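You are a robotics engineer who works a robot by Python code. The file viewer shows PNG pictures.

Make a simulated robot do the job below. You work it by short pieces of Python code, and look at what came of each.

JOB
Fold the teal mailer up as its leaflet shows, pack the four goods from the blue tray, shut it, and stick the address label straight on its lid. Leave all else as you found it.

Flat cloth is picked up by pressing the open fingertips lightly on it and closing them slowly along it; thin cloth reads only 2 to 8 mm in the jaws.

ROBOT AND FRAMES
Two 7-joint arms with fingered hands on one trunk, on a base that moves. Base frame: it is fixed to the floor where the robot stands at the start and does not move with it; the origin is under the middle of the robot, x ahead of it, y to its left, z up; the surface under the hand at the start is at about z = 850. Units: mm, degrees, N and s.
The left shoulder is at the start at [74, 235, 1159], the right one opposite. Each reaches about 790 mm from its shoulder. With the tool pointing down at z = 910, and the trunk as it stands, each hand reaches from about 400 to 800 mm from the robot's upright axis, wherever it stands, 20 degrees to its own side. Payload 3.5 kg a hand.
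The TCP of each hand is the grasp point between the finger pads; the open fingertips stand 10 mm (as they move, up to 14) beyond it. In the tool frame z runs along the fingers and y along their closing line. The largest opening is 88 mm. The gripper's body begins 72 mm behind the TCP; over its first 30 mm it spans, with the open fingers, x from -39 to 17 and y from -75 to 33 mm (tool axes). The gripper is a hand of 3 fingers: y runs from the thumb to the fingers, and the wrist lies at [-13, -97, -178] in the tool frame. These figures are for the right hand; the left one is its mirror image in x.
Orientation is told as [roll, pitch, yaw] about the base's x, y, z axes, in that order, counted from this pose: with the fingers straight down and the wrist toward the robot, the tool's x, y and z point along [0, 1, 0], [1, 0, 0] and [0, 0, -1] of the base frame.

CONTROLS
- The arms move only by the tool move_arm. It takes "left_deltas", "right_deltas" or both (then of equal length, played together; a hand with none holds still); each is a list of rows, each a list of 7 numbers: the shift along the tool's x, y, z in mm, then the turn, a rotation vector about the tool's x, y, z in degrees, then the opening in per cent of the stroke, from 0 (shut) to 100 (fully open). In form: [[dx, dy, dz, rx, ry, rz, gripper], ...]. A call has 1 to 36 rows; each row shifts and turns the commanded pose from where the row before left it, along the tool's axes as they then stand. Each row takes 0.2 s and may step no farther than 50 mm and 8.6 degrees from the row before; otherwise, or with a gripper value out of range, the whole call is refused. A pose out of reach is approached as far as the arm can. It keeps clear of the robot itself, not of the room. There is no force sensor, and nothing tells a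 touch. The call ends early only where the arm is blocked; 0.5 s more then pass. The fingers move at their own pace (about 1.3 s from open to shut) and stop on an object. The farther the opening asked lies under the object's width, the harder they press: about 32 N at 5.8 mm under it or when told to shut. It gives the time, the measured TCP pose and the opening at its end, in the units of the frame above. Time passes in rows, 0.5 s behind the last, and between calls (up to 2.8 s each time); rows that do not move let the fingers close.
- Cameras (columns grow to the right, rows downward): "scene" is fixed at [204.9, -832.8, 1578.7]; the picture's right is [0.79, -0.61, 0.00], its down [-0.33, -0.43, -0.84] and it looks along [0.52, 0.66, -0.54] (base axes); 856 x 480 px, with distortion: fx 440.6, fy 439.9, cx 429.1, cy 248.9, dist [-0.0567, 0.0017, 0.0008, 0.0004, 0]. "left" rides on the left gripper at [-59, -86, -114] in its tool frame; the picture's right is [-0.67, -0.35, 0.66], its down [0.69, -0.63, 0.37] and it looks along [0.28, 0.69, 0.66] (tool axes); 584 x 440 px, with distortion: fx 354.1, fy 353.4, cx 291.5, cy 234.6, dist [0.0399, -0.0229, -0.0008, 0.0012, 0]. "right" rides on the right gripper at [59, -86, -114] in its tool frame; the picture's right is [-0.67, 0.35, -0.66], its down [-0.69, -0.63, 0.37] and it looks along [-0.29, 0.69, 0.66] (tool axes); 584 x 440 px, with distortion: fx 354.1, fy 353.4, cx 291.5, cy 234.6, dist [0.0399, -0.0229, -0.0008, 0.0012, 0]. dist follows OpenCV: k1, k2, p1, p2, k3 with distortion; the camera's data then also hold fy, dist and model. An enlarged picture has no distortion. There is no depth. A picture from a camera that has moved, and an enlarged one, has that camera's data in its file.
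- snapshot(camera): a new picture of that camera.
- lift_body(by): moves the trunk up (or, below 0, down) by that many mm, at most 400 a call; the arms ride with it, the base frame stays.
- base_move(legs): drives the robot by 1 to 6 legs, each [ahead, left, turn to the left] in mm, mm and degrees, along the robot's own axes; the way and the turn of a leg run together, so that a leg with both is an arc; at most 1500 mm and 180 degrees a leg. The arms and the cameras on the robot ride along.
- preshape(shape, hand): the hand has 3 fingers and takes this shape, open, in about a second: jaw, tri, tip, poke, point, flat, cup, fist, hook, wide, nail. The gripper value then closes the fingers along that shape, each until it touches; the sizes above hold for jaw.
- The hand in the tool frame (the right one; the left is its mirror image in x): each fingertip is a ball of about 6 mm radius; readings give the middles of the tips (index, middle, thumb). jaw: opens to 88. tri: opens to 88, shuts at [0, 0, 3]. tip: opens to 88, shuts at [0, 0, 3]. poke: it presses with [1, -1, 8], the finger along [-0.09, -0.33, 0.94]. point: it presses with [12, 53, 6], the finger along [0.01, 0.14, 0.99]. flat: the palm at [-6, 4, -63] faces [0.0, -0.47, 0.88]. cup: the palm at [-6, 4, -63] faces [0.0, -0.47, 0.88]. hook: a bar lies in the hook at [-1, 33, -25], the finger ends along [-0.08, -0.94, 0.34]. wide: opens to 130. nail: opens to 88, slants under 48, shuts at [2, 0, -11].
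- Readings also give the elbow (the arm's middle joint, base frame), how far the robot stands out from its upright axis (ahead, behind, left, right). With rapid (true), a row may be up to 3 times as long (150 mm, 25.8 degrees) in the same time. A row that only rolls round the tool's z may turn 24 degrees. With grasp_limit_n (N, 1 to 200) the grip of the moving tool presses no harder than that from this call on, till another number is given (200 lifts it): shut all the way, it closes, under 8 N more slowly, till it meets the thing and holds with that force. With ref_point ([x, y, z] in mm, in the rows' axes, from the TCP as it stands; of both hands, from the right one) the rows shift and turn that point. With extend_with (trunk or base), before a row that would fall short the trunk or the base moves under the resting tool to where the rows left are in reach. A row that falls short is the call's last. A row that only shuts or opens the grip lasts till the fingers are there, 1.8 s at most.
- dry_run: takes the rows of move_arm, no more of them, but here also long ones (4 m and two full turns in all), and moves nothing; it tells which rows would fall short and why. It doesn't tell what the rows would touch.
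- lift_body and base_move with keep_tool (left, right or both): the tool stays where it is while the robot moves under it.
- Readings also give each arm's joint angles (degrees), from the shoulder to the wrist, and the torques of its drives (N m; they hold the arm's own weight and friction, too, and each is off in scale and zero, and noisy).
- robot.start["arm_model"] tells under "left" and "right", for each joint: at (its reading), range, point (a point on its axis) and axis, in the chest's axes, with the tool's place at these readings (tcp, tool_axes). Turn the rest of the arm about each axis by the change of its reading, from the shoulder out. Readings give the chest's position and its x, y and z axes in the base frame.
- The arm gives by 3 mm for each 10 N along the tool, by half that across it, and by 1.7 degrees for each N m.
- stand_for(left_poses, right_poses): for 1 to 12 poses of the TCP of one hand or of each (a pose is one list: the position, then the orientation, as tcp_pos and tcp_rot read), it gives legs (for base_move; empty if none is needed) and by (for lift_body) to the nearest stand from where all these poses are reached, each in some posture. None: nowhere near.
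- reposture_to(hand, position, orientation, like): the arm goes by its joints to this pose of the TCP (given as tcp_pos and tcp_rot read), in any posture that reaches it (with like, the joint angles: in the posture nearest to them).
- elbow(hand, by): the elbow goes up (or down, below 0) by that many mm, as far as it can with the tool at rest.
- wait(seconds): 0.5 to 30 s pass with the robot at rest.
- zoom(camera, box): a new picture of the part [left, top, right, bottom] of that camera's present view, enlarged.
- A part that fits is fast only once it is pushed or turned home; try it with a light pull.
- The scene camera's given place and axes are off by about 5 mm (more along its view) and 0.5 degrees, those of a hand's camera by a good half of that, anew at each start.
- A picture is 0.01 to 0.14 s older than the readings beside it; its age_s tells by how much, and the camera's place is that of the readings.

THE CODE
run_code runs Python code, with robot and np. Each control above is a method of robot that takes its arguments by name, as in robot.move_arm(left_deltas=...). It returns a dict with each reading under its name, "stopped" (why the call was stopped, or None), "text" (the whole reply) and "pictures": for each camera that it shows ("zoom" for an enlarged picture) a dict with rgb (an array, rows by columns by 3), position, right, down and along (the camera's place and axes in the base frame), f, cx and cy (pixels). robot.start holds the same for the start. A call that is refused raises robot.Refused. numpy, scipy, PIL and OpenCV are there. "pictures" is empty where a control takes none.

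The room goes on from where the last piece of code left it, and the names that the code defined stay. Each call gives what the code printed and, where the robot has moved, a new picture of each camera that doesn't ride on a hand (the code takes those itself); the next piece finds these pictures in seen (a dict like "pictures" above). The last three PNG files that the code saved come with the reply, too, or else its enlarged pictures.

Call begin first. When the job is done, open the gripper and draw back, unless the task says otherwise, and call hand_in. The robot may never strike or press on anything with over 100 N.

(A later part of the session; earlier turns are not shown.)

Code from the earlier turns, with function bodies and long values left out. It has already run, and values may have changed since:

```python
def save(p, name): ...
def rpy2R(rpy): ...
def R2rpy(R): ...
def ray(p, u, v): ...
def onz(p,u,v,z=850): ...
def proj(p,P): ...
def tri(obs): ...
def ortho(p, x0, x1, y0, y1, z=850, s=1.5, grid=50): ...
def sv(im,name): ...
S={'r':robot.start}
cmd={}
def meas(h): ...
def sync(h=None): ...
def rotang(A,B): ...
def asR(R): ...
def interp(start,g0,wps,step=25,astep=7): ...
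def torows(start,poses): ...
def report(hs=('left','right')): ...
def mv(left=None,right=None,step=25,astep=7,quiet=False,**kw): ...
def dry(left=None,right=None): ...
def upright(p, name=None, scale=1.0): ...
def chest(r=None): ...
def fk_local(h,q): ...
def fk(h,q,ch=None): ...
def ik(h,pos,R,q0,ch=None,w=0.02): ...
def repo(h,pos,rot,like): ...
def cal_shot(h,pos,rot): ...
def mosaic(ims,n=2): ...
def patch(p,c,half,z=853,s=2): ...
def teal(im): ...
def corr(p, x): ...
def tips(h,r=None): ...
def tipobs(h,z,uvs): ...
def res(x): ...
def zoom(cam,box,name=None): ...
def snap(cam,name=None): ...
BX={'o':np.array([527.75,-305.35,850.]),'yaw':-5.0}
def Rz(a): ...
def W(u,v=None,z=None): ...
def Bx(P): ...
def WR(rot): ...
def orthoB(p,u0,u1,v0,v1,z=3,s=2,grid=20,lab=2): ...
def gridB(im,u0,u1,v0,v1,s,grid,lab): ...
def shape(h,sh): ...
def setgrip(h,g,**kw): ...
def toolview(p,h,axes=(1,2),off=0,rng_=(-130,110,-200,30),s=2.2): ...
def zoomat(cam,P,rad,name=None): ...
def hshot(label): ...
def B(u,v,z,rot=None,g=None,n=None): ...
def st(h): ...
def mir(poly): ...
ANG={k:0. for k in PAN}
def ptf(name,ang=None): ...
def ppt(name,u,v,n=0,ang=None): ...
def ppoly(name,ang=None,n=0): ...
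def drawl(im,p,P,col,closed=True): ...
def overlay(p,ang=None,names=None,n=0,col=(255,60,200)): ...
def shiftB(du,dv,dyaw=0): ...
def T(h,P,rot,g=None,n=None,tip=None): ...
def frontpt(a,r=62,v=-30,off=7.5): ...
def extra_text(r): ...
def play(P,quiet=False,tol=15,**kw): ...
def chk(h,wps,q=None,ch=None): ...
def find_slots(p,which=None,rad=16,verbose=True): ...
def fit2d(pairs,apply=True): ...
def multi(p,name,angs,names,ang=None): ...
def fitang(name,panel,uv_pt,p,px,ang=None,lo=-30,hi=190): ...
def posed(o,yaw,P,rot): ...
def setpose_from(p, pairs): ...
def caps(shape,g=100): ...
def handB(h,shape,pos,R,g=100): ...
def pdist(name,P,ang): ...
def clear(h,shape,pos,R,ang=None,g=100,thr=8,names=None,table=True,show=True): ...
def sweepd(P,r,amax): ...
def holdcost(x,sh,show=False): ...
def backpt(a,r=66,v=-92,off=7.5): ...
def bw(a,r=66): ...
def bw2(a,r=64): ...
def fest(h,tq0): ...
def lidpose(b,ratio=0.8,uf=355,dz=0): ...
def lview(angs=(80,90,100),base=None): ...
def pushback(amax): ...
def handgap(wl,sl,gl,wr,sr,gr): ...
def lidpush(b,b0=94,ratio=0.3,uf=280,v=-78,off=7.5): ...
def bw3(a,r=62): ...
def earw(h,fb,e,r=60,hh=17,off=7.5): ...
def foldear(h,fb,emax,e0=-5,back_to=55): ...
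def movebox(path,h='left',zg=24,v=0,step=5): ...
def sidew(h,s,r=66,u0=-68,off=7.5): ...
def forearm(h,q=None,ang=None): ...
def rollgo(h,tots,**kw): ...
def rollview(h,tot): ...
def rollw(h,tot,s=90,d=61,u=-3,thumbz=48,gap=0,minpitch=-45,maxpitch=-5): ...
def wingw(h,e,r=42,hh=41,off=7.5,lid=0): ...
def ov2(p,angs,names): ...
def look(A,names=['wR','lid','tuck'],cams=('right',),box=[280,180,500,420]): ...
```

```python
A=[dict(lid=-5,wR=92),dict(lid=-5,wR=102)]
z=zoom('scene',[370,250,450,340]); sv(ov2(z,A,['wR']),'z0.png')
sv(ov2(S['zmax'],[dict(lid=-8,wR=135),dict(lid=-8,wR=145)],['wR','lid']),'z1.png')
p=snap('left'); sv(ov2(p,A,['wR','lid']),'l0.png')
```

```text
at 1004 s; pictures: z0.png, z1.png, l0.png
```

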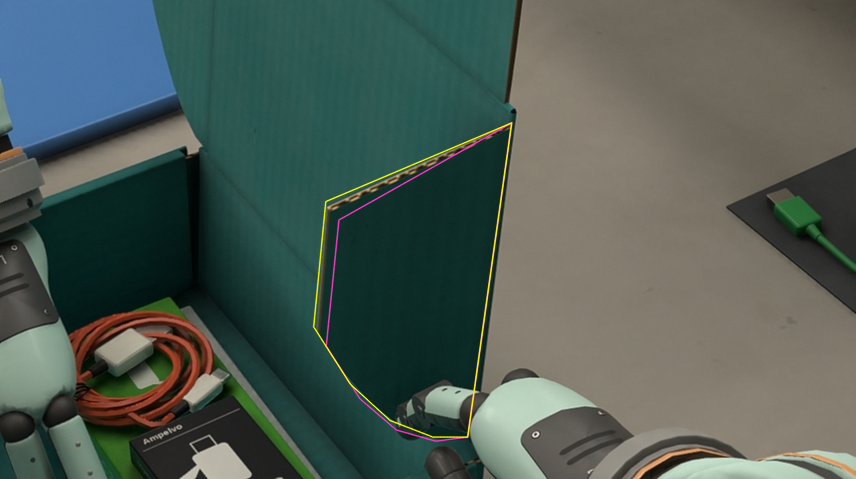

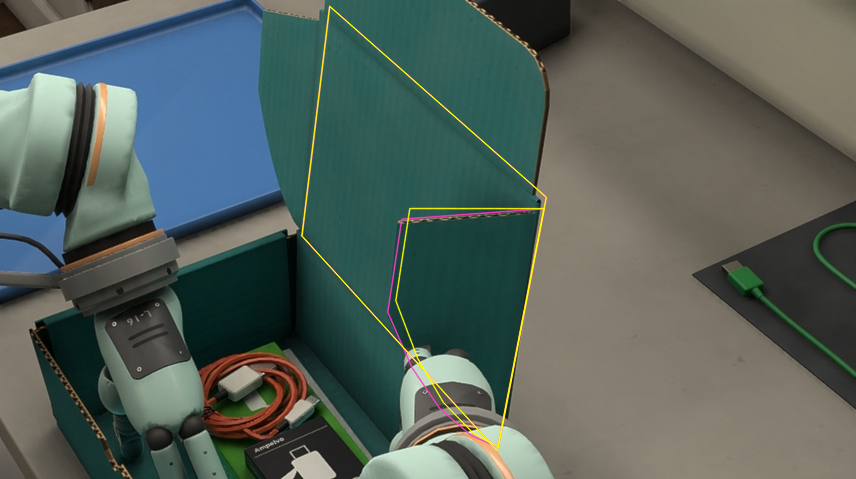

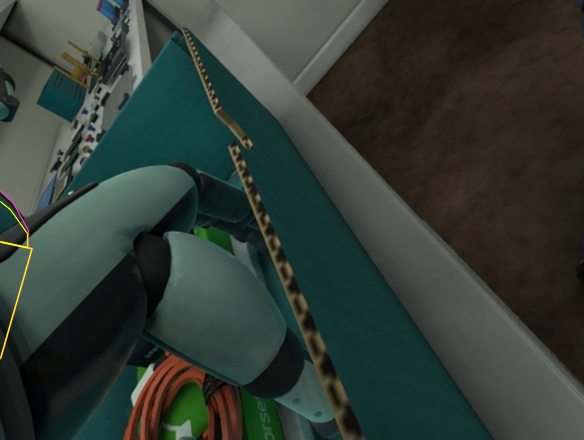

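```python
ANG.update(lid=-5,wR=99)
mv(right=[B(30,-240,130,[0,-20,75],100),B(-30,-260,200,[0,-10,70],100)])
mv(left=[B(-51,20,30,[0,0,-88],100)],step=10)
mv(left=[B(-51,20,130,[0,0,-88],100),B(-50,150,200,[0,-10,-80],100),B(-20,260,200,[0,-15,-75],100)])
shape('left','point'); shape('right','jaw')
hold=[B(-50,-20,150,[0,0,88],100),B(-50,-20,4.5,[0,0,88],100)]
chk('right',hold)
ws=[wingw('left',e) for e in (-15,0,30,60,90,115,135)]
chk('left',[w for w,a in ws])
for w,a in ws:
    clear('left','point',w[0],w[1],ang=a,thr=12); print('   gap',handgap(w,'point',100,hold[1],'jaw',100))
for w in hold: clear('right','jaw',w[0],w[1],thr=25)
```

```text
right pos [ 476.  -437.  1051.5] rot [ -0.2 -10.1  66.2] w 80.5 err [-1.8 -1.1  1.5] 0.4 deg J [  31.   67.    9.  118.  139. -102.    5.]
left pos [ 477.4 -155.   882.4] rot [  0.    0.3 -92. ] w 84.5 err [0.2 0.1 2.4] 0.3 deg J [ 51.  36. -43. 116.  97. -92.  11.]
left pos [ 524.6   83.6 1051.6] rot [ -0.1 -14.7 -79.3] w 84.5 err [-1.   1.6  1.6] 0.4 deg J [ 32.  68.   4. 113. 142. -97.  -5.]
   right [-50. -20. 150.] err 0.1 J [  62.   35.  -31.  118.  116. -109.   27.] elbow [ 385. -510. 1014.] wrist [ 478. -293. 1178.] d 351
   right [-50. -20.   5.] err 0.0 J [  41.   28.  -35.  114.   94. -100.    6.] elbow [ 313. -500.  921.] wrist [ 478. -293. 1032.] d 370
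   left [133. 193.  96.] err 0.4 J [  71.   31.  -12.   35.  150. -141.  -38.] elbow [ 458.  151. 1057.] wrist [ 745.  148. 1070.] d 578
   left [122. 196.  98.] err 0.0 J [  68.   33.  -12.   42.  153. -140.  -34.] elbow [ 449.  165. 1043.] wrist [ 735.  153. 1071.] d 569
   left [ 92. 199. 101.] err 0.1 J [  53.   35.   -4.   69.  143. -126.  -26.] elbow [406. 204. 987.] wrist [ 677.  168. 1074.] d 516
   left [ 65. 189. 103.] err 0.0 J [  42.   34.    1.   88.  132. -115.  -18.] elbow [368. 216. 948.] wrist [ 620.  165. 1077.] d 461
   left [ 47. 169. 105.] err 0.0 J [  36.   30.    4.  103.  118. -107.   -9.] elbow [339. 210. 918.] wrist [ 570.  147. 1078.] d 411
   left [ 40. 150. 105.] err 0.0 J [  32.   26.    4.  112.  106. -102.   -1.] elbow [323. 196. 900.] wrist [ 537.  124. 1078.] d 377
   left [ 40. 135. 104.] err 0.0 J [  31.   22.    3.  117.   95. -100.    5.] elbow [314. 180. 888.] wrist [ 517.  103. 1077.] d 356
    idx2-wL -0 | idx3-wL -0 | idx1-wL 1 | th3-wL 7
   gap (187, 'idx3', 'mid1')
    idx3-wL -0 | idx2-wL 2 | idx1-wL 7 | th3-wL 12
   gap (183, 'idx3', 'mid1')
    idx3-wL 0 | idx2-wL 4
   gap (169, 'idx3', 'mid1')
    idx3-wL 0 | idx2-wL 7
   gap (151, 'idx3', 'mid1')
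    idx3-wL 0 | idx2-wL 8
   gap (133, 'idx3', 'mid1')
    idx3-wL -0 | idx2-wL 8
   gap (122, 'idx3', 'mid1')
    idx3-wL -0 | idx2-wL 8
   gap (117, 'idx3', 'palmM')
    
    mid3-base -8 | idx3-base -6 | th3-base -6 | mid3-table -4 | idx3-table -4 | th3-table -2 | idx2-base 6 | mid2-base 6
at 1015 s; pictures: scene
```

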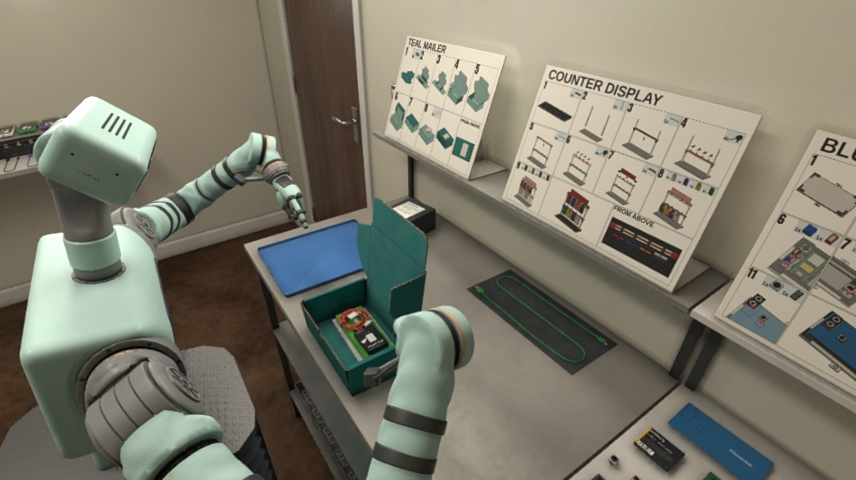

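```python
a=dict(ANG,lid=14)
for (v,rot,g) in [(-20,[0,0,88],100),(-20,[0,0,80],70),(-10,[0,0,78],60),(0,[0,0,75],50),(-45,[0,0,80],60)]:
    w=B(-51,v,11,rot,g); q,e=ik('right',w[0],w[1],np.array([41,28,-35,114,94,-100,6.]),None,w=0.05)
    print(v,rot,g,forearm('right',q,a),q.round(0)); clear('right','jaw',w[0],w[1],ang=a,g=g,thr=30,names=['wR','lid','tuck','front','iR'],table=False)
    P,r,lab=handB('right','jaw',w[0],w[1],g); m=P[:,2]-r<46; print('   max u low',(P[m,0]+r[m]).max().round(1))
```

```text
-20 [0, 0, 88] 100 [(-10, 'wR'), (46, 'sR')] [  42.   29.  -35.  114.   95. -101.    8.]
    wrist-wR -8 | flange-wR 5 | th0-front 11 | th1-front 11 | th2-front 16 | idx2-front 17 | idx3-front 17 | palmI-front 17
   max u low -29.4
-20 [0, 0, 80] 70 [(3, 'wR'), (45, 'sR')] [  40.   28.  -35.  117.   89. -100.   15.]
    wrist-wR 5 | th0-front 8 | th1-front 8 | th2-front 11 | th3-front 13 | flange-wR 14 | palmI-front 17 | idx2-front 21
   max u low -23.9
-10 [0, 0, 78] 60 [(4, 'wR'), (41, 'sR')] [  41.   27.  -35.  117.   87. -100.   18.]
    wrist-wR 6 | th0-front 7 | th1-front 7 | th2-front 10 | th3-front 12 | palmI-front 17 | flange-wR 20 | idx2-front 22
   max u low -23.0
0 [0, 0, 75] 50 [(9, 'wR'), (36, 'sR')] [  41.   25.  -36.  117.   83. -101.   22.]
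    th0-front 6 | th1-front 6 | th2-front 9 | wrist-wR 11 | th3-front 12 | palmI-front 16 | idx2-front 22 | idx3-front 22
   max u low -21.7
-45 [0, 0, 80] 60 [(16, 'wR'), (57, 'sR')] [  38.   32.  -32.  119.   92. -100.   13.]
    th0-front 8 | th1-front 8 | th2-front 12 | flange-wR 13 | th3-front 13 | palmI-front 17 | wrist-wR 18 | idx2-front 20
   max u low -24.4
at 1015 s; pictures: none, as the robot has not moved
```

```python
HR=[-2,0,87]
mv(right=[B(-60,-120,180,[-2,0,80],100),B(-51,-20,130,HR,100)])
st('right')
p=snap('right'); S['g1']=p; sv(overlay(p,names=['base','iL','front','wL','wR']),'r0.png')
mv(right=[B(-51,-20,30,HR,100)],step=20)
st('right'); tq0R=np.array(S['r']['right_joint torques'])
mv(right=[B(-51,-20,4,HR,100)],step=6)
st('right'); print(fest('right',tq0R).round(1))
w0,a0=wingw('left',-13,off=12)
pre=[B(60,320,160,[0,-20,-85],100),B(138,270,110,[0,-24,-105],100),w0]
dry(left=pre+[wingw('left',e)[0] for e in (0,30,60,90,115,140)])
```

```text
right pos [ 472.5 -195.8  981.4] rot [-2.1  0.  82.9] w 86.0 err [-1.8 -0.8  1.4] 0.1 deg J [  61.   39.  -35.  122.  110. -101.   24.]
right tcpB [-52.7 -21.  131.4] cmd [-51. -20. 130.] tipsB [[-54.7, 29.4, 129.2], [-41.4, 27.2, 128.7], [-55.7, -71.6, 130.4]] w 86.0 tq [11.64, 2.27, 5.68, 2.06, 0.18, 0.35, 0.07]
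right pos [ 472.5 -195.4  880.3] rot [-2.1 -0.1 82.9] w 86.0 err [-1.8 -0.4  0.3] 0.2 deg J [ 46.  34. -38. 119.  95. -97.  12.]
right tcpB [-52.8 -20.6  30.3] cmd [-51. -20.  30.] tipsB [[-54.7, 29.8, 28.2], [-41.4, 27.6, 27.7], [-55.7, -71.2, 29.2]] w 86.0 tq [10.28, 0.5, 4.79, 3.28, 0.12, 0.44, 0.11]
right pos [ 474.2 -195.9  860. ] rot [-2.4 -1.1 83.1] w 85.2 err [-0.1 -0.9  6. ] 1.2 deg J [ 43.  32. -38. 117.  92. -94.   7.]
right tcpB [-51.  -20.9  10. ] cmd [-51. -20.   4.] tipsB [[-53.1, 29.4, 8.8], [-40.0, 28.4, 8.7], [-53.8, -71.5, 8.0]] w 85.2 tq [4.31, 2.42, 0.57, 0.5, -0.38, -1.07, -0.06]
[ 2.6  1.9 14.8]
every row is in reach
left fingertips at the last pose, as now bent (base frame): [[588.0, -99.0, 976.0], [571.0, -25.0, 996.0], [569.0, -70.0, 986.0]]
at 1021 s; pictures: scene, r0.png
```

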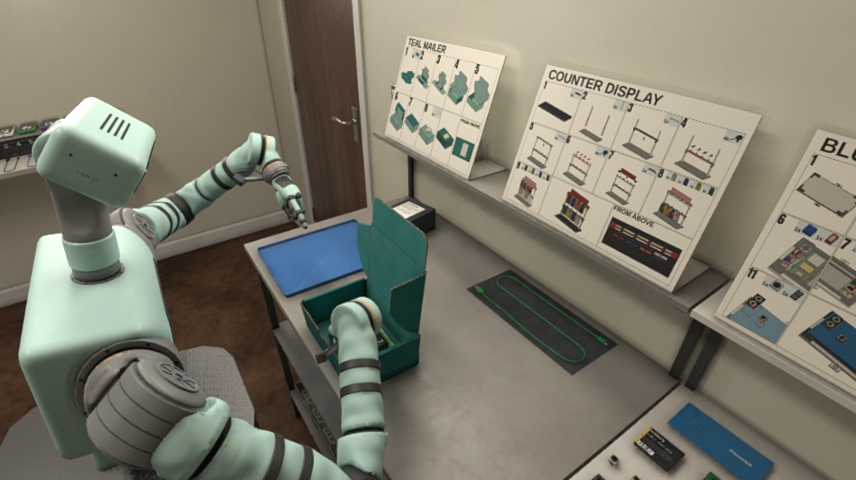

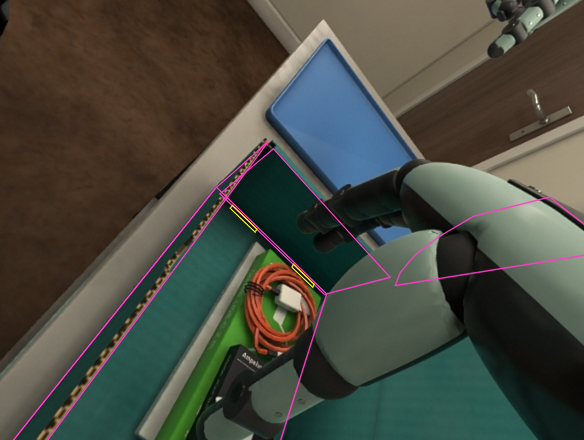

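```python
mv(left=pre)
st('left')
mv(left=[wingw('left',e,lid=l)[0] for e,l in ((0,0),(8,6),(18,11),(31,13),(45,12),(60,10),(75,7),(90,4))],step=10,astep=4)
st('left')
look([dict(lid=3,wL=90)],names=['wL','lid','tuck','base'],cams=('left',))
```

```text
left pos [672.8   3.  948.6] rot [  -0.2  -23.8 -111.8] w 80.5 err [-3.1 -0.6  2.6] 0.4 deg J [  71.   35.  -22.   38.  156. -134.  -41.]
left tcpB [132.6 191.9  98.6] cmd [135.6 192.7  96. ] tipsB [[106.6, 149.5, 120.4], [148.2, 213.0, 139.8], [114.0, 182.0, 129.4]] w 80.5 tq [15.71, 5.79, 3.91, 3.04, 0.39, 0.34, -0.06]
left pos [580.  -14.  953.8] rot [  0.2 -24.1 -80. ] w 0.1 err [-2.2 -0.9  1.6] 0.2 deg J [ 35.  40.  -4. 105. 119. -92. -14.]
left tcpB [ 41.3 168.2 103.8] cmd [ 43.4 169.3 102.2] tipsB [[39.5, 118.3, 126.6], [43.0, 194.5, 145.0], [30.5, 150.1, 134.6]] w 0.1 tq [10.49, 5.44, 4.95, 3.28, 0.74, 0.87, 0.08]
at 1029 s; pictures: scene, z0.png, l0.png
```

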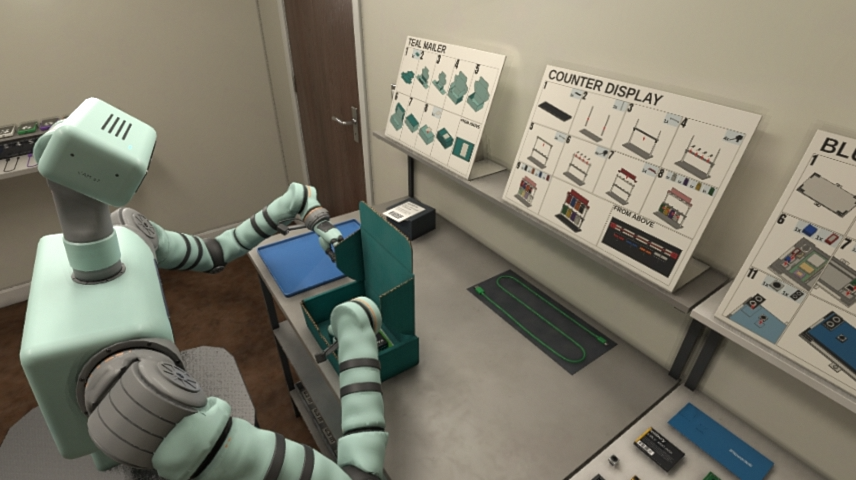

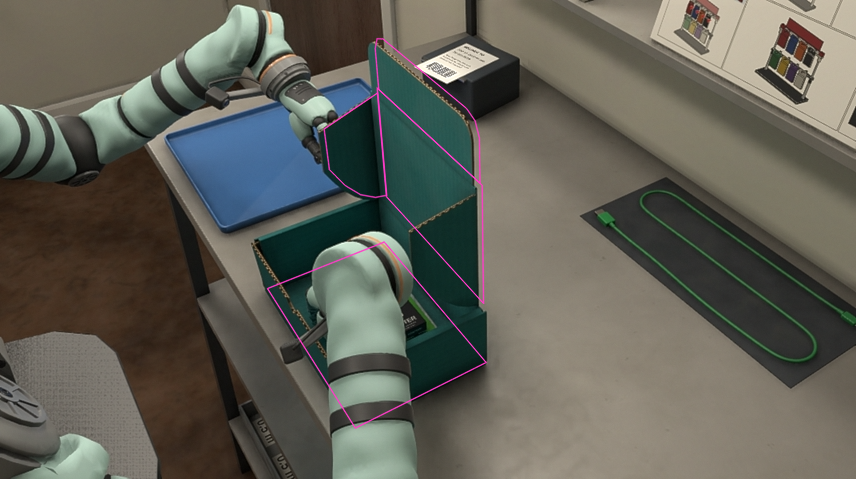

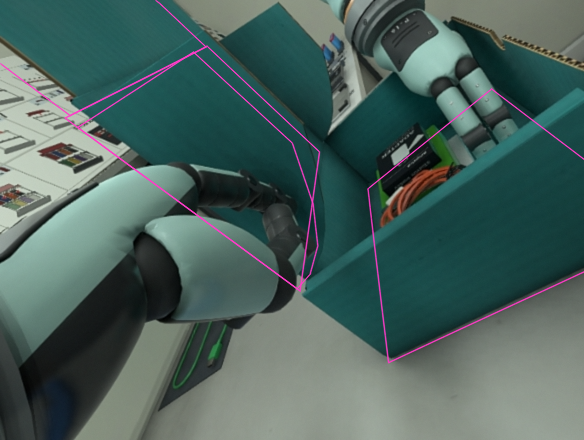

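```python
mv(left=[wingw('left',e,lid=l)[0] for e,l in ((105,3),(118,1),(128,-1),(134,-2))],step=8,astep=4)
st('left')
S['zmax']=zoom('scene',[320,200,430,300])
mv(left=[wingw('left',e,lid=l)[0] for e,l in ((120,0),(105,0),(90,0),(75,0),(65,0))],step=10,astep=4)
z=zoom('scene',[320,200,430,300])
sv(ov2(S['zmax'],[dict(lid=-8,wL=125),dict(lid=-8,wL=135)],['wL','lid']),'z1.png')
sv(ov2(z,[dict(lid=-6,wL=90),dict(lid=-6,wL=100)],['wL','lid']),'z0.png')
p=snap('left'); sv(ov2(p,[dict(lid=-6,wL=90),dict(lid=-6,wL=100)],['wL','lid','wR']),'l0.png')
```

```text
left pos [575.5 -45.3 956.9] rot [  0.  -24.1 -64.1] w 80.7 err [-2.1  0.8  2. ] 0.2 deg J [ 31.  36.  -6. 118.  96. -84.   4.]
left tcpB [ 39.  136.6 106.9] cmd [ 41.2 135.9 104.9] tipsB [[53.4, 89.9, 127.5], [33.7, 162.5, 148.0], [33.7, 116.3, 137.8]] w 80.7 tq [10.25, 3.79, 4.0, 3.55, 0.33, 0.94, 0.09]
left pos [599.3   1.3 954.6] rot [ -0.1 -24.3 -89. ] w 0.0 err [-2.  -0.8  0.8] 0.3 deg J [  41.   42.   -6.   93.  132. -101.  -23.]
at 1036 s; pictures: scene, z1.png, z0.png, l0.png
```

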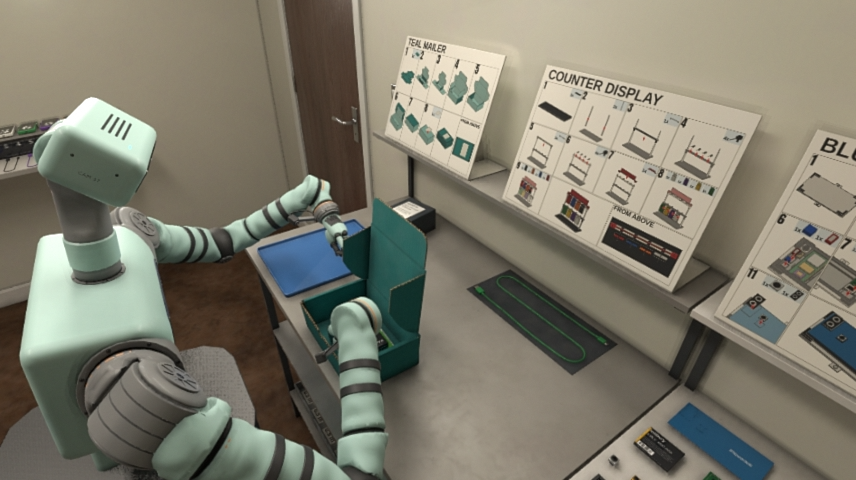

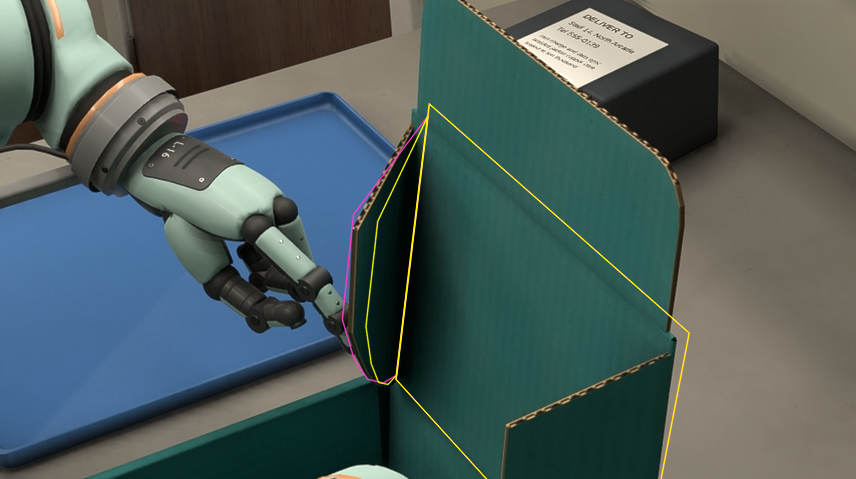

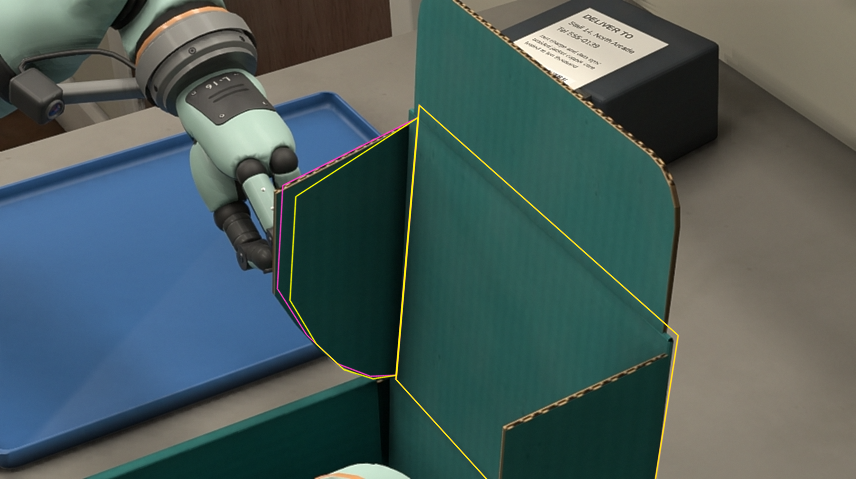

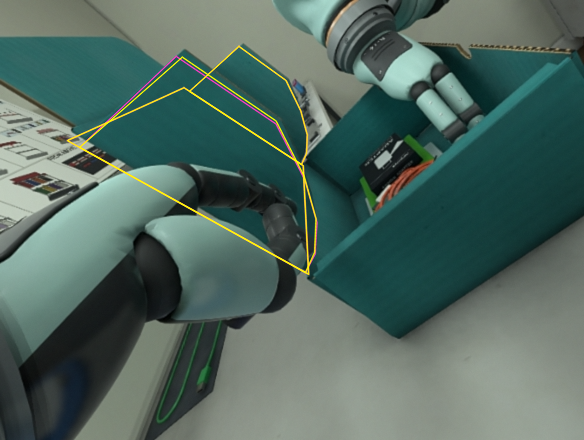

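```python
mv(left=[wingw('left',e,lid=l)[0] for e,l in ((85,0),(105,1),(118,0),(128,-2),(139,-4))],step=8,astep=4)
st('left')
mv(left=[wingw('left',e,lid=l)[0] for e,l in ((120,0),(105,0),(90,0),(75,0),(65,0))],step=10,astep=4)
z=zoom('scene',[320,200,430,300]); S['z']=z
sv(ov2(z,[dict(lid=-5.5,wL=90),dict(lid=-5.5,wL=100)],['wL','lid']),'z0.png')
```

```text
left pos [577.4 -50.3 956.7] rot [  0.  -24.1 -62.7] w 80.7 err [-2.3 -0.5  1.4] 0.2 deg J [ 32.  37.  -7. 118.  93. -82.   6.]
left tcpB [ 41.3 131.8 106.7] cmd [ 43.5 132.5 105.3] tipsB [[55.6, 87.2, 126.9], [35.3, 157.5, 147.8], [36.5, 111.4, 137.6]] w 80.7 tq [10.29, 4.22, 4.54, 2.9, 0.04, 0.83, 0.02]
left pos [600.9   1.6 955.7] rot [  0.2 -24.2 -88.8] w 0.0 err [-0.4 -0.5  1.9] 0.4 deg J [ 41.  43.  -8.  93. 132. -99. -24.]
at 1043 s; pictures: scene, z0.png
```

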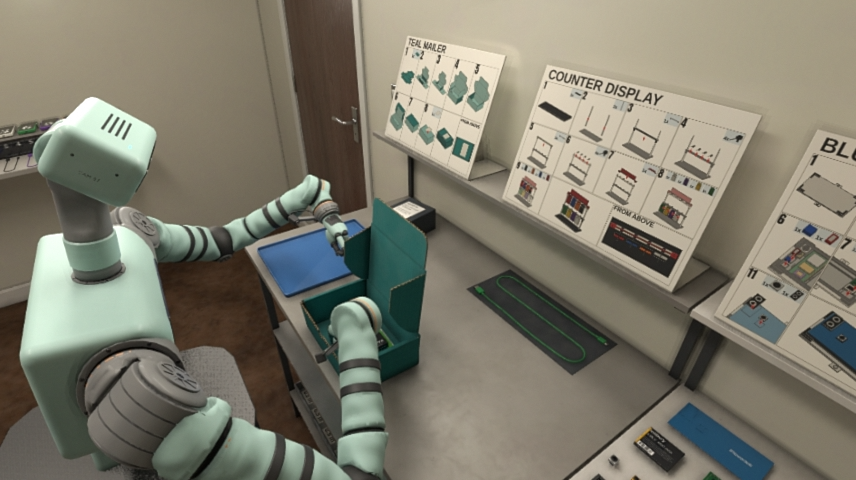

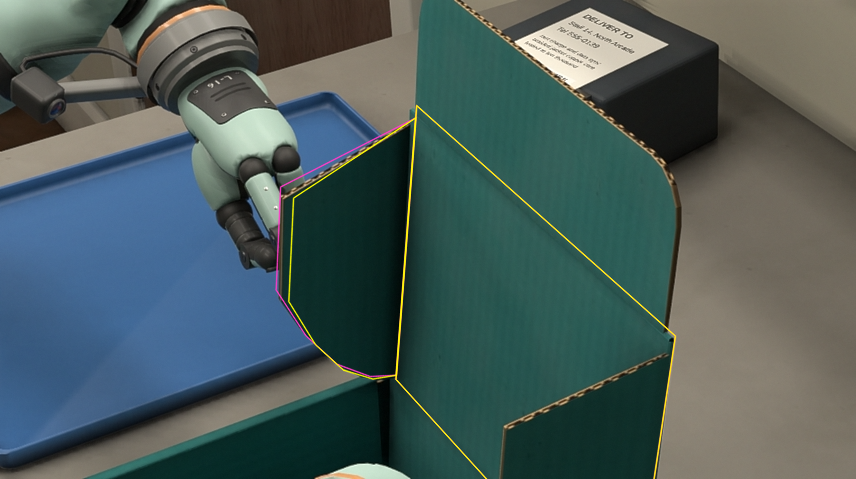

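```python
ANG.update(lid=-5,wL=94)
def tuckw(lid,th,r=52,v=62,off=7.5,rot=None):
    a=dict(ANG,lid=lid,tuck=th); tot=lid+th-3
    P=ppt('tuck',313.5+r,v,-off,a)
    if rot is None: rot=[0,np.interp(tot,[0,90],[-30,-16]),np.interp(tot,[0,90,140],[-108,-85,-62])]
    return T('left',P,rot),a
def backw(lid,hb=128,v=35,off=7.5,rot=[0,-60,32]):
    a=dict(ANG,lid=lid); P=ppt('lid',157.5+hb,v,off,a)
    return T('right',P,rot)
bw=backw(13)
chk('right',[backw(13,off=60),bw]); q,e=ik('right',bw[0],bw[1],np.array(S['r']['right_joint angles']),None,w=0.05); print(forearm('right',q))
seq=[(-9,0),(-5,0),(13,0),(13,30),(13,60),(13,92),(30,85),(45,80),(62,76)]
ws=[tuckw(l,t) for l,t in seq]
chk('left',[w for w,a in ws])
for w,a in ws:
    print(a['lid'],a['tuck']); clear('left','point',w[0],w[1],ang=a,thr=12)
    if a['lid']==13: clear('right','point',bw[0],bw[1],ang=a,thr=20); print('   gap',handgap(w,'point',100,bw,'point',100))
```

```text
right [-15.  11. 150.] err 0.2 J [  1.  -9. -26. 135.  24. -43.  -9.] elbow [ 113. -327.  838.] wrist [ 340. -272. 1005.] d 278
   right [ 37.  11. 159.] err 0.0 J [ 12.  -9. -19. 127.  27. -45.  -7.] elbow [ 169. -329.  840.] wrist [ 391. -276. 1014.] d 312
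[(47, 'front'), (47, 'sR')]
   left [159. 102. 255.] err 4.7 J [  97.   24.   -5.   13.  148. -142.  -30.] elbow [ 478.   78. 1179.] wrist [ 763.   68. 1211.] d 590
   left [145. 102. 258.] err 0.1 J [  90.   25.   -6.   29.  153. -142.  -21.] elbow [ 479.   95. 1142.] wrist [ 755.   68. 1214.] d 583
   left [ 78. 104. 261.] err 0.1 J [  71.   30.   -5.   71.  153. -130.   -5.] elbow [ 458.  149. 1056.] wrist [ 681.   75. 1221.] d 512
   left [ 46. 108. 257.] err 0.0 J [  65.   32.   -4.   88.  144. -124.    4.] elbow [ 442.  172. 1030.] wrist [ 626.   80. 1231.] d 462
   left [ 21. 112. 241.] err 0.0 J [  59.   34.   -4.  101.  137. -120.   12.] elbow [ 426.  191. 1011.] wrist [ 580.   80. 1227.] d 417
   left [  6. 114. 215.] err 0.0 J [  53.   35.   -3.  113.  126. -117.   21.] elbow [407. 203. 987.] wrist [ 537.   77. 1210.] d 373
   left [-41. 114. 192.] err 0.0 J [  45.   35.   -2.  127.  121. -114.   28.] elbow [375. 219. 957.] wrist [ 480.   80. 1186.] d 315
   left [-76. 114. 160.] err 0.0 J [  35.   33.   -2.  137.  114. -113.   32.] elbow [338. 225. 925.] wrist [ 434.   81. 1154.] d 268
   left [-104.  113.  114.] err 4.9 J [  23.   25.   -2.  144.  105. -118.   32.] elbow [278. 198. 875.] wrist [ 397.   79. 1108.] d 237
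-9 0
    idx3-tuck -0 | idx2-tuck 2 | th2-tuck 3 | th3-tuck 3 | idx1-tuck 7
-5 0
    idx3-tuck 0 | idx2-tuck 2 | th2-tuck 3 | th3-tuck 3 | idx1-tuck 8
13 0
    idx3-tuck 0 | th2-tuck 4 | th3-tuck 4 | idx2-tuck 5
    idx3-lid 0 | idx2-lid 9 | mid1-lid 20 | mid2-lid 20
   gap (73, 'idx3', 'idx3')
13 30
    idx3-tuck 0 | th3-tuck 6 | th2-tuck 6 | idx2-tuck 8
    idx3-lid 0 | idx2-lid 9 | mid1-lid 20 | mid2-lid 20
   gap (67, 'idx3', 'idx2')
13 60
    idx3-tuck 0 | idx2-tuck 10 | th3-tuck 10
    idx3-lid 0 | idx2-lid 9 | mid1-lid 20 | mid2-lid 20
   gap (57, 'idx3', 'idx2')
13 92
    idx3-tuck 0 | idx2-tuck 10 | mid2-tuck 11
    palmI-tuck -4 | palmM-tuck -4 | mid1-tuck -4 | idx1-tuck -3 | idx3-lid 0 | idx2-tuck 8 | idx2-lid 9 | idx3-tuck 14
   gap (44, 'idx3', 'idx2')
30 85
    idx3-tuck 0 | idx2-tuck 10 | mid2-tuck 10 | mid1-tuck 11
45 80
    idx3-tuck 0 | mid2-tuck 9 | idx2-tuck 9 | mid1-tuck 9
62 76
    idx3-tuck 0 | mid1-tuck 8 | mid2-tuck 8 | idx2-tuck 8
at 1043 s; pictures: none, as the robot has not moved
```

```python
def tuckw(lid,th,r=52,v=84,off=7.5,rot=None):
    a=dict(ANG,lid=lid,tuck=th); tot=lid+th-3
    P=ppt('tuck',313.5+r,v,-off,a)
    if rot is None: rot=[0,np.interp(tot,[0,90],[-30,-16]),np.interp(tot,[-10,10,90,140],[-101,-106,-90,-85])]
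    return T('left',P,rot),a
def backw(lid,hb=122,v=55,off=7.5,rot=[0,-66,45]):
    a=dict(ANG,lid=lid); P=ppt('lid',157.5+hb,v,off,a)
    return T('right',P,rot)
bw=backw(13)
chk('right',[backw(13,off=70),bw]); q,e=ik('right',bw[0],bw[1],np.array(S['r']['right_joint angles']),None,w=0.05); print(forearm('right',q,dict(ANG,lid=13)))
seq=[(-9,0),(-5,0),(13,0),(13,30),(13,60),(13,92),(30,85),(45,80),(62,76)]
ws=[tuckw(l,t) for l,t in seq]
chk('left',[w for w,a in ws])
for w,a in ws:
    print(a['lid'],a['tuck']); clear('left','point',w[0],w[1],ang=a,thr=12)
    if a['lid']==13: clear('right','point',bw[0],bw[1],ang=a,thr=25); print('   gap',handgap(w,'point',100,bw,'point',100))
```

```text
right [-14.  32. 139.] err 0.1 J [  6.   0. -23. 128.  52. -33. -27.] elbow [ 137. -377.  832.] wrist [ 371. -288.  973.] d 311
   right [ 47.  32. 150.] err 0.0 J [ 18.   1. -18. 118.  55. -33. -25.] elbow [ 200. -382.  841.] wrist [ 432. -292.  984.] d 352
[(1, 'sR'), (2, 'front')]
   left [154. 127. 255.] err 0.3 J [  84.   31.  -13.   38.  153. -129.  -24.] elbow [ 474.  131. 1123.] wrist [ 746.  100. 1211.] d 574
   left [140. 127. 258.] err 0.0 J [  81.   33.  -13.   46.  154. -128.  -21.] elbow [ 470.  143. 1109.] wrist [ 734.  100. 1214.] d 563
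   left [ 78. 126. 261.] err 0.0 J [  72.   37.  -14.   69.  159. -124.  -12.] elbow [ 454.  181. 1073.] wrist [ 684.   96. 1221.] d 516
   left [ 48. 130. 257.] err 0.0 J [  66.   41.  -11.   85.  151. -117.   -6.] elbow [ 437.  208. 1054.] wrist [ 636.  100. 1231.] d 470
   left [ 25. 133. 241.] err 0.0 J [  61.   44.  -10.   97.  144. -113.    1.] elbow [ 421.  229. 1039.] wrist [ 595.   99. 1227.] d 431
   left [ 14. 135. 215.] err 0.0 J [  56.   44.  -10.  105.  136. -110.    5.] elbow [ 407.  239. 1022.] wrist [ 570.   96. 1210.] d 405
   left [-29. 135. 192.] err 0.0 J [  47.   45.   -7.  116.  134. -107.    8.] elbow [378. 256. 995.] wrist [ 525.  100. 1186.] d 359
   left [-61. 136. 160.] err 0.0 J [  39.   44.   -5.  125.  129. -105.    8.] elbow [347. 265. 965.] wrist [ 491.  103. 1154.] d 325
   left [-85. 136. 114.] err 0.0 J [  29.   41.   -4.  130.  123. -104.    5.] elbow [305. 264. 929.] wrist [ 463.  105. 1108.] d 301
-9 0
    idx3-tuck 0 | idx2-tuck 0 | th3-tuck 8 | idx1-tuck 8
-5 0
    idx3-tuck -0 | idx2-tuck 1 | th3-tuck 8 | idx1-tuck 9
13 0
    idx3-tuck 0 | idx2-tuck 5 | th3-tuck 11
    idx3-lid -0 | idx2-lid 7 | wrist-sR 8 | wrist-tR 8 | wrist-iR 9 | wrist-front 9 | mid1-lid 10 | mid2-lid 10
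   gap (80, 'idx3', 'idx3')
13 30
    idx3-tuck 0 | idx2-tuck 8 | th3-tuck 11
    idx3-lid -0 | idx2-lid 7 | wrist-sR 8 | wrist-tR 8 | wrist-iR 9 | wrist-front 9 | mid1-lid 10 | mid2-lid 10
   gap (76, 'idx3', 'idx3')
13 60
    idx3-tuck 0 | idx2-tuck 10
    idx3-lid -0 | idx2-lid 7 | wrist-sR 8 | wrist-tR 8 | wrist-iR 9 | wrist-front 9 | mid1-lid 10 | mid2-lid 10
   gap (66, 'idx3', 'idx2')
13 92
    idx3-tuck 0 | idx2-tuck 10
    idx3-lid -0 | idx2-lid 7 | wrist-sR 8 | wrist-tR 8 | wrist-iR 9 | wrist-front 9 | mid1-lid 10 | mid2-lid 10
   gap (52, 'idx3', 'idx2')
30 85
    idx3-tuck 0 | idx2-tuck 9 | mid1-tuck 12 | mid2-tuck 12
45 80
    idx3-tuck 0 | idx2-tuck 8 | mid1-tuck 8 | mid2-tuck 8
62 76
    idx3-tuck 0 | mid1-tuck 5 | mid2-tuck 5 | idx2-tuck 6
at 1043 s; pictures: none, as the robot has not moved
```

```python
for hb,v,rot in [(118,50,[0,-55,38]),(112,50,[0,-52,38]),(115,50,[0,-56,30])]:
    bw=backw(13,hb,v,rot=rot); print(hb,v,rot)
    chk('right',[backw(13,hb,v,off=70,rot=rot),bw]); q,e=ik('right',bw[0],bw[1],np.array(S['r']['right_joint angles']),None,w=0.05); print(forearm('right',q,dict(ANG,lid=13)))
    for t in (80,90): clear('right','point',bw[0],bw[1],ang=dict(ANG,lid=13,tuck=t),thr=25)
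```

```text
118 50 [0, -55, 38]
   right [-23.  22. 141.] err 0.2 J [  6.  -3. -26. 136.  28. -52.  -1.] elbow [ 136. -357.  833.] wrist [ 345. -278. 1013.] d 275
   right [ 38.  22. 151.] err 0.0 J [ 18.  -2. -19. 126.  33. -52.   1.] elbow [ 199. -362.  841.] wrist [ 406. -282. 1024.] d 318
[(43, 'front'), (43, 'sR')]
    idx3-lid 0 | idx2-lid 7 | mid1-tuck 11 | palmM-tuck 11 | palmI-tuck 12 | idx1-tuck 13 | mid1-lid 16 | mid2-lid 16
    idx3-lid 0 | palmI-tuck 3 | palmM-tuck 3 | mid1-tuck 3 | idx1-tuck 4 | idx2-lid 7 | mid1-lid 16 | mid2-lid 16
112 50 [0, -52, 38]
   right [-24.  21. 136.] err 0.2 J [  8.  -1. -27. 136.  27. -56.   5.] elbow [ 146. -366.  833.] wrist [ 346. -278. 1019.] d 272
   right [ 38.  21. 147.] err 0.0 J [ 20.  -0. -20. 127.  32. -56.   7.] elbow [ 208. -372.  843.] wrist [ 407. -282. 1030.] d 315
[(46, 'front'), (46, 'sR')]
    idx3-lid -0 | idx2-lid 7 | palmM-tuck 13 | mid1-tuck 13 | palmI-tuck 14 | idx1-tuck 15 | mid1-lid 16 | mid2-lid 16
    idx3-lid -0 | palmI-tuck 5 | palmM-tuck 5 | mid1-tuck 6 | idx1-tuck 6 | idx2-lid 7 | mid1-lid 16 | mid2-lid 16
115 50 [0, -56, 30]
   right [-26.  25. 137.] err 0.2 J [ -0.  -9. -32. 135.  12. -46.  -1.] elbow [ 104. -321.  839.] wrist [ 327. -251. 1006.] d 278
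   right [ 36.  25. 148.] err 0.0 J [ 13. -10. -23. 126.  17. -48.   1.] elbow [ 171. -322.  842.] wrist [ 388. -255. 1017.] d 316
[(52, 'front'), (56, 'eFR')]
    idx3-lid -0 | idx2-lid 9 | mid1-tuck 15 | palmM-tuck 15 | palmI-tuck 17 | idx1-tuck 17 | mid1-lid 21 | mid2-lid 21
    idx3-lid -0 | palmI-tuck 6 | palmM-tuck 6 | mid1-tuck 6 | idx1-tuck 7 | idx2-lid 9 | idx2-tuck 20 | mid1-lid 21
at 1043 s; pictures: none, as the robot has not moved
```

```python
BR=dict(hb=116,v=50,rot=[0,-54,40])
w0,a0=tuckw(-9,0)
pre=[B(70,240,130,[0,-24,-88],100),B(120,230,240,[0,-30,-97],100),B(152,185,255,[0,-30,-101],100),w0]
r=dry(left=pre+[tuckw(l,t)[0] for l,t in seq])
if 'every row' in r['text']:
    mv(left=pre)
    mv(right=[B(-51,-20,30,HR,100)],step=10)
    mv(right=[B(-51,-20,130,HR,100),B(-70,-60,170,[0,-15,70],100)])
    shape('right','point')
    pr=[B(-50,-10,160,[0,-40,50],100),backw(13,off=60,**BR),backw(13,**BR)]
    dry(right=pr)
    for w in interp(cmd['right'],100,pr,25,7): clear('right','point',w[0],w[1],thr=20)
```

```text
every row is in reach
left fingertips at the last pose, as now bent (base frame): [[439.0, -89.0, 980.0], [458.0, -19.0, 1010.0], [435.0, -57.0, 993.0]]
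left pos [ 688.2  -65.1 1106.4] rot [  -0.4  -30.  -104.9] w 0.0 err [-1.  -1.7  1.1] 0.4 deg J [  83.   32.  -14.   41.  154. -128.  -23.]
right pos [ 473.3 -195.9  881.5] rot [-2.2 -0.1 83.1] w 86.6 err [-1.  -0.9  1.5] 0.4 deg J [ 46.  34. -38. 119.  95. -97.  12.]
right pos [ 451.1 -234.6 1019.4] rot [ -0.2 -15.2  66.4] w 86.6 err [-1.3 -1.1 -0.6] 0.6 deg J [ 47.  47. -19. 138. 103. -91.  35.]
right hand would fall short: row 1 (row 1: the arm would meet the robot's body; short by 12.0 mm and 8.0 degrees; another posture of the arm reaches the last pose; with extend_with the robot looks for a place from which the rows are in reach)
right fingertips at the last pose, as now bent (base frame): [[584.0, -132.0, 1046.0], [539.0, -189.0, 1021.0], [555.0, -148.0, 1036.0]]
at 1054 s; pictures: scene
```

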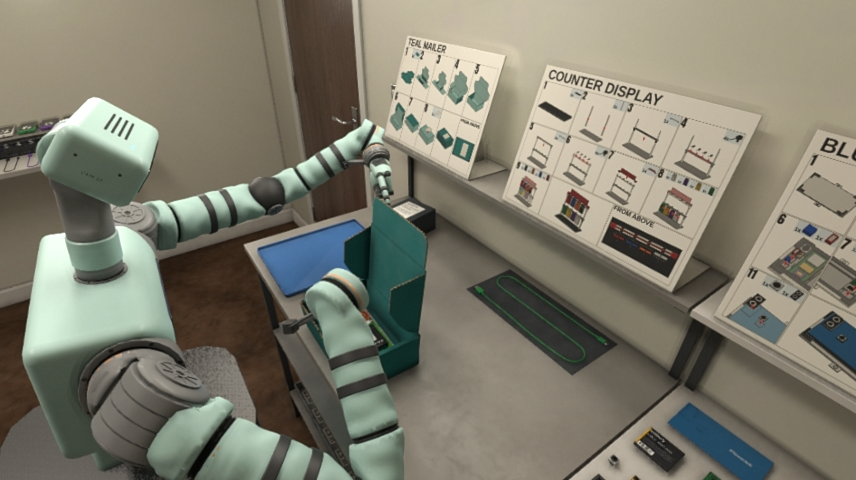

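```python
for rot in ([0,-54,40],[0,-52,50]):
    BR=dict(hb=116,v=45,rot=rot)
    pr=[B(-20,-15,160,[0,-32,62],100),backw(13,off=25,**BR),backw(13,**BR)]
    dry(right=pr)
    for w in interp(cmd['right'],100,pr,25,7): 
        if clear('right','point',w[0],w[1],thr=20,show=False): clear('right','point',w[0],w[1],thr=20)
    bw=pr[-1];q,e=ik('right',bw[0],bw[1],np.array(S['r']['right_joint angles']),None,w=0.05); print(forearm('right',q,dict(ANG,lid=13)))
    clear('right','point',bw[0],bw[1],ang=dict(ANG,lid=13,tuck=88),thr=25)
```

```text
every row is in reach
right fingertips at the last pose, as now bent (base frame): [[584.0, -137.0, 1046.0], [539.0, -194.0, 1021.0], [555.0, -153.0, 1036.0]]
[(42, 'front'), (42, 'sR')]
    idx3-lid -0 | palmI-tuck 6 | palmM-tuck 6 | mid1-tuck 6 | idx1-tuck 7 | idx2-lid 7 | mid1-lid 14 | mid2-lid 14
every row is in reach
right fingertips at the last pose, as now bent (base frame): [[584.0, -137.0, 1046.0], [549.0, -201.0, 1023.0], [558.0, -158.0, 1037.0]]
[(37, 'wR'), (47, 'sR')]
    flange-wR -7 | idx3-lid -0 | palmI-tuck 4 | palmM-tuck 5 | idx2-lid 5 | mid1-tuck 5 | idx1-tuck 6 | mid1-lid 6
at 1054 s; pictures: scene
```

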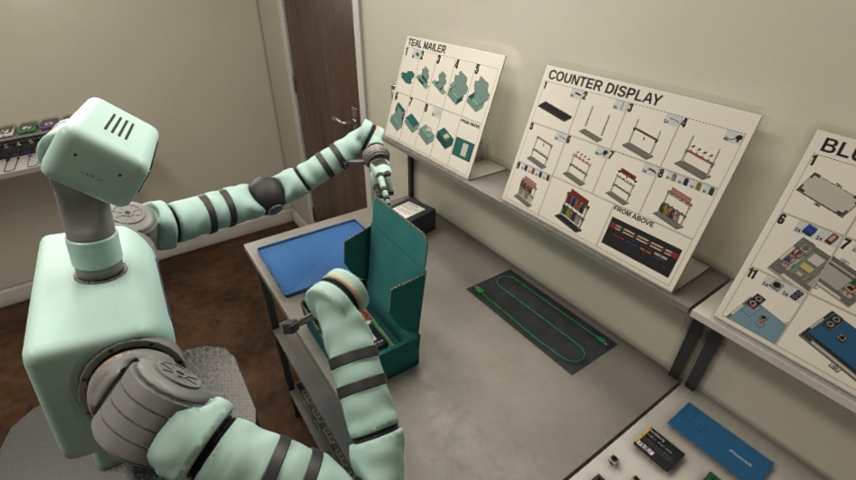

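```python
BR=dict(hb=116,v=47,rot=[0,-54,38])
pr=[B(-20,-15,160,[0,-32,62],100),backw(13,off=25,**BR),backw(13,**BR)]
clear('right','point',pr[-1][0],pr[-1][1],ang=dict(ANG,lid=13),thr=40,names=['wR','wL'])
mv(right=pr,step=15,astep=5)
st('right')
mv(left=[tuckw(l,t)[0] for l,t in [(-5,0),(2,3),(8,8),(13,14),(13,25),(13,40)]],step=10,astep=4)
st('left'); st('right')
look([dict(lid=13,tuck=40)],names=['lid','tuck','base','wR'],cams=('left',))
```

```text
flange-wR 27 | palmM-wR 35
right pos [ 565.  -162.8 1001.7] rot [ -0.1 -54.4  34.1] w 80.6 err [-1.  -0.   1.8] 0.4 deg J [ 24.  12. -27. 128.  22. -50.  24.]
right tcpB [ 37.1  18.7 151.7] cmd [ 38.1  18.8 149.9] tipsB [[53.5, 46.9, 193.6], [7.9, -13.7, 174.4], [25.3, 28.2, 185.7]] w 80.6 tq [6.42, -1.9, 2.28, 5.43, -0.03, 0.47, 0.1]
left pos [ 574.8  -50.2 1105. ] rot [  -0.2  -22.6 -101.7] w 80.6 err [-0.5  0.7  2.4] 0.6 deg J [  64.   43.  -10.   92.  148. -114.   -3.]
left tcpB [ 38.7 131.7 255. ] cmd [ 39.2 131.  252.6] tipsB [[20.1, 84.9, 275.1], [50.2, 154.4, 296.8], [22.1, 118.1, 285.5]] w 80.6 tq [12.45, 5.74, 4.42, 2.47, 0.4, 0.01, -0.12]
right tcpB [ 34.   19.7 150.7] cmd [ 38.1  18.8 149.9] tipsB [[50.8, 47.1, 192.4], [4.9, -12.7, 173.5], [22.1, 29.3, 184.7]] w 80.6 tq [7.55, -2.56, 3.28, 4.65, -0.38, 0.62, 0.11]
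at 1060 s; pictures: scene, z0.png, l0.png
```

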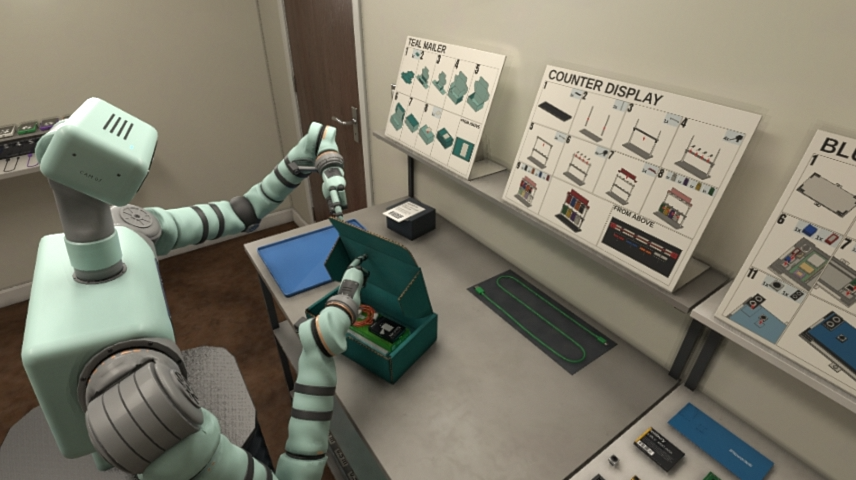

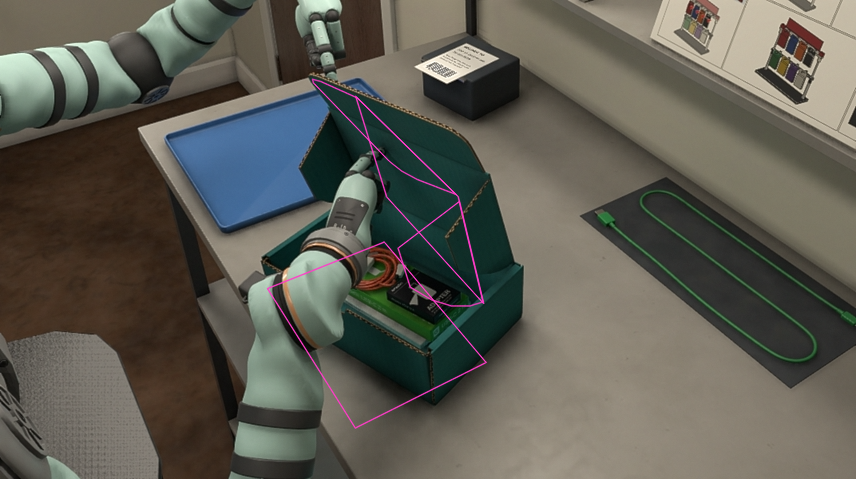

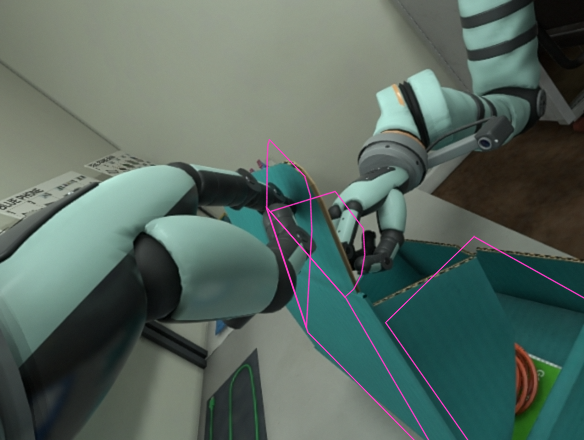

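```python
z=zoom('scene',[350,290,450,390],'z0.png'); S['z']=z
p=snap('right','r0.png'); S['right']=p
```

```text
at 1060 s; pictures: z0.png, r0.png
```

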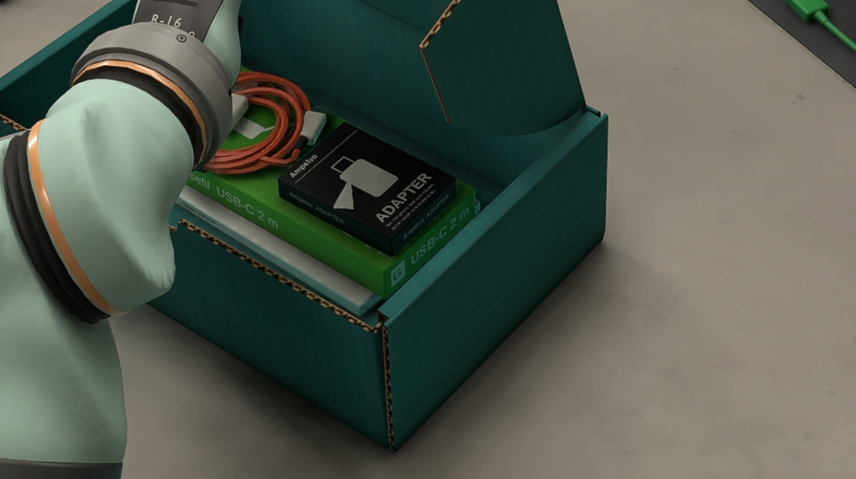

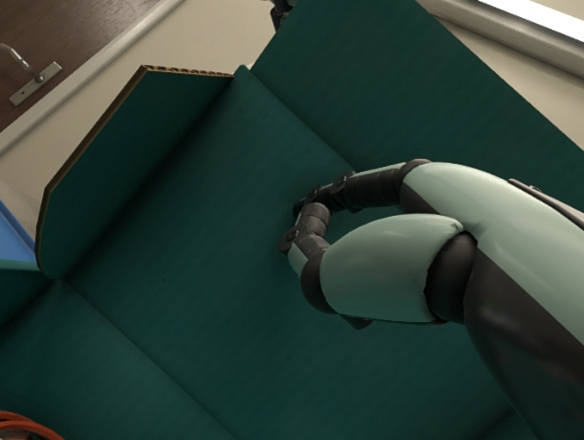

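```python
import copy
BX0=copy.deepcopy(BX)
setpose_from(S['z'],[((-80.5,-124,0),(392,452)),((80.5,-124,0),(604,241)),((-80.5,-124,80),(384,322)),((80.5,-124,80),(608,116))])
print(BX); st('left'); st('right')
look([dict(lid=22,tuck=15),dict(lid=26,tuck=20)],names=['lid','tuck','base','wR','front','sL'],cams=('left','right'))
```

```text
shift [35.5  2.1] turn 19.66 res 1.5 -> [ 562.2 -179.2  850. ] 15.49
{'o': array([ 562.2, -179.2,  850. ]), 'yaw': np.float64(15.486925036846674)}
left tcpB [ 46.6 120.9 255. ] cmd [ 46.9 120.1 252.6] tipsB [[13.3, 83.1, 275.1], [65.1, 138.4, 296.8], [26.3, 113.7, 285.5]] w 80.6 tq [12.45, 5.74, 4.42, 2.47, 0.4, 0.01, -0.12]
right tcpB [  4.5  17.  150.7] cmd [  8.   14.8 149.9] tipsB [[29.5, 37.2, 192.4], [-33.9, -3.7, 173.5], [-3.5, 30.1, 184.7]] w 80.6 tq [7.55, -2.56, 3.28, 4.65, -0.38, 0.62, 0.11]
at 1060 s; pictures: z0.png, l0.png, r0.png
```

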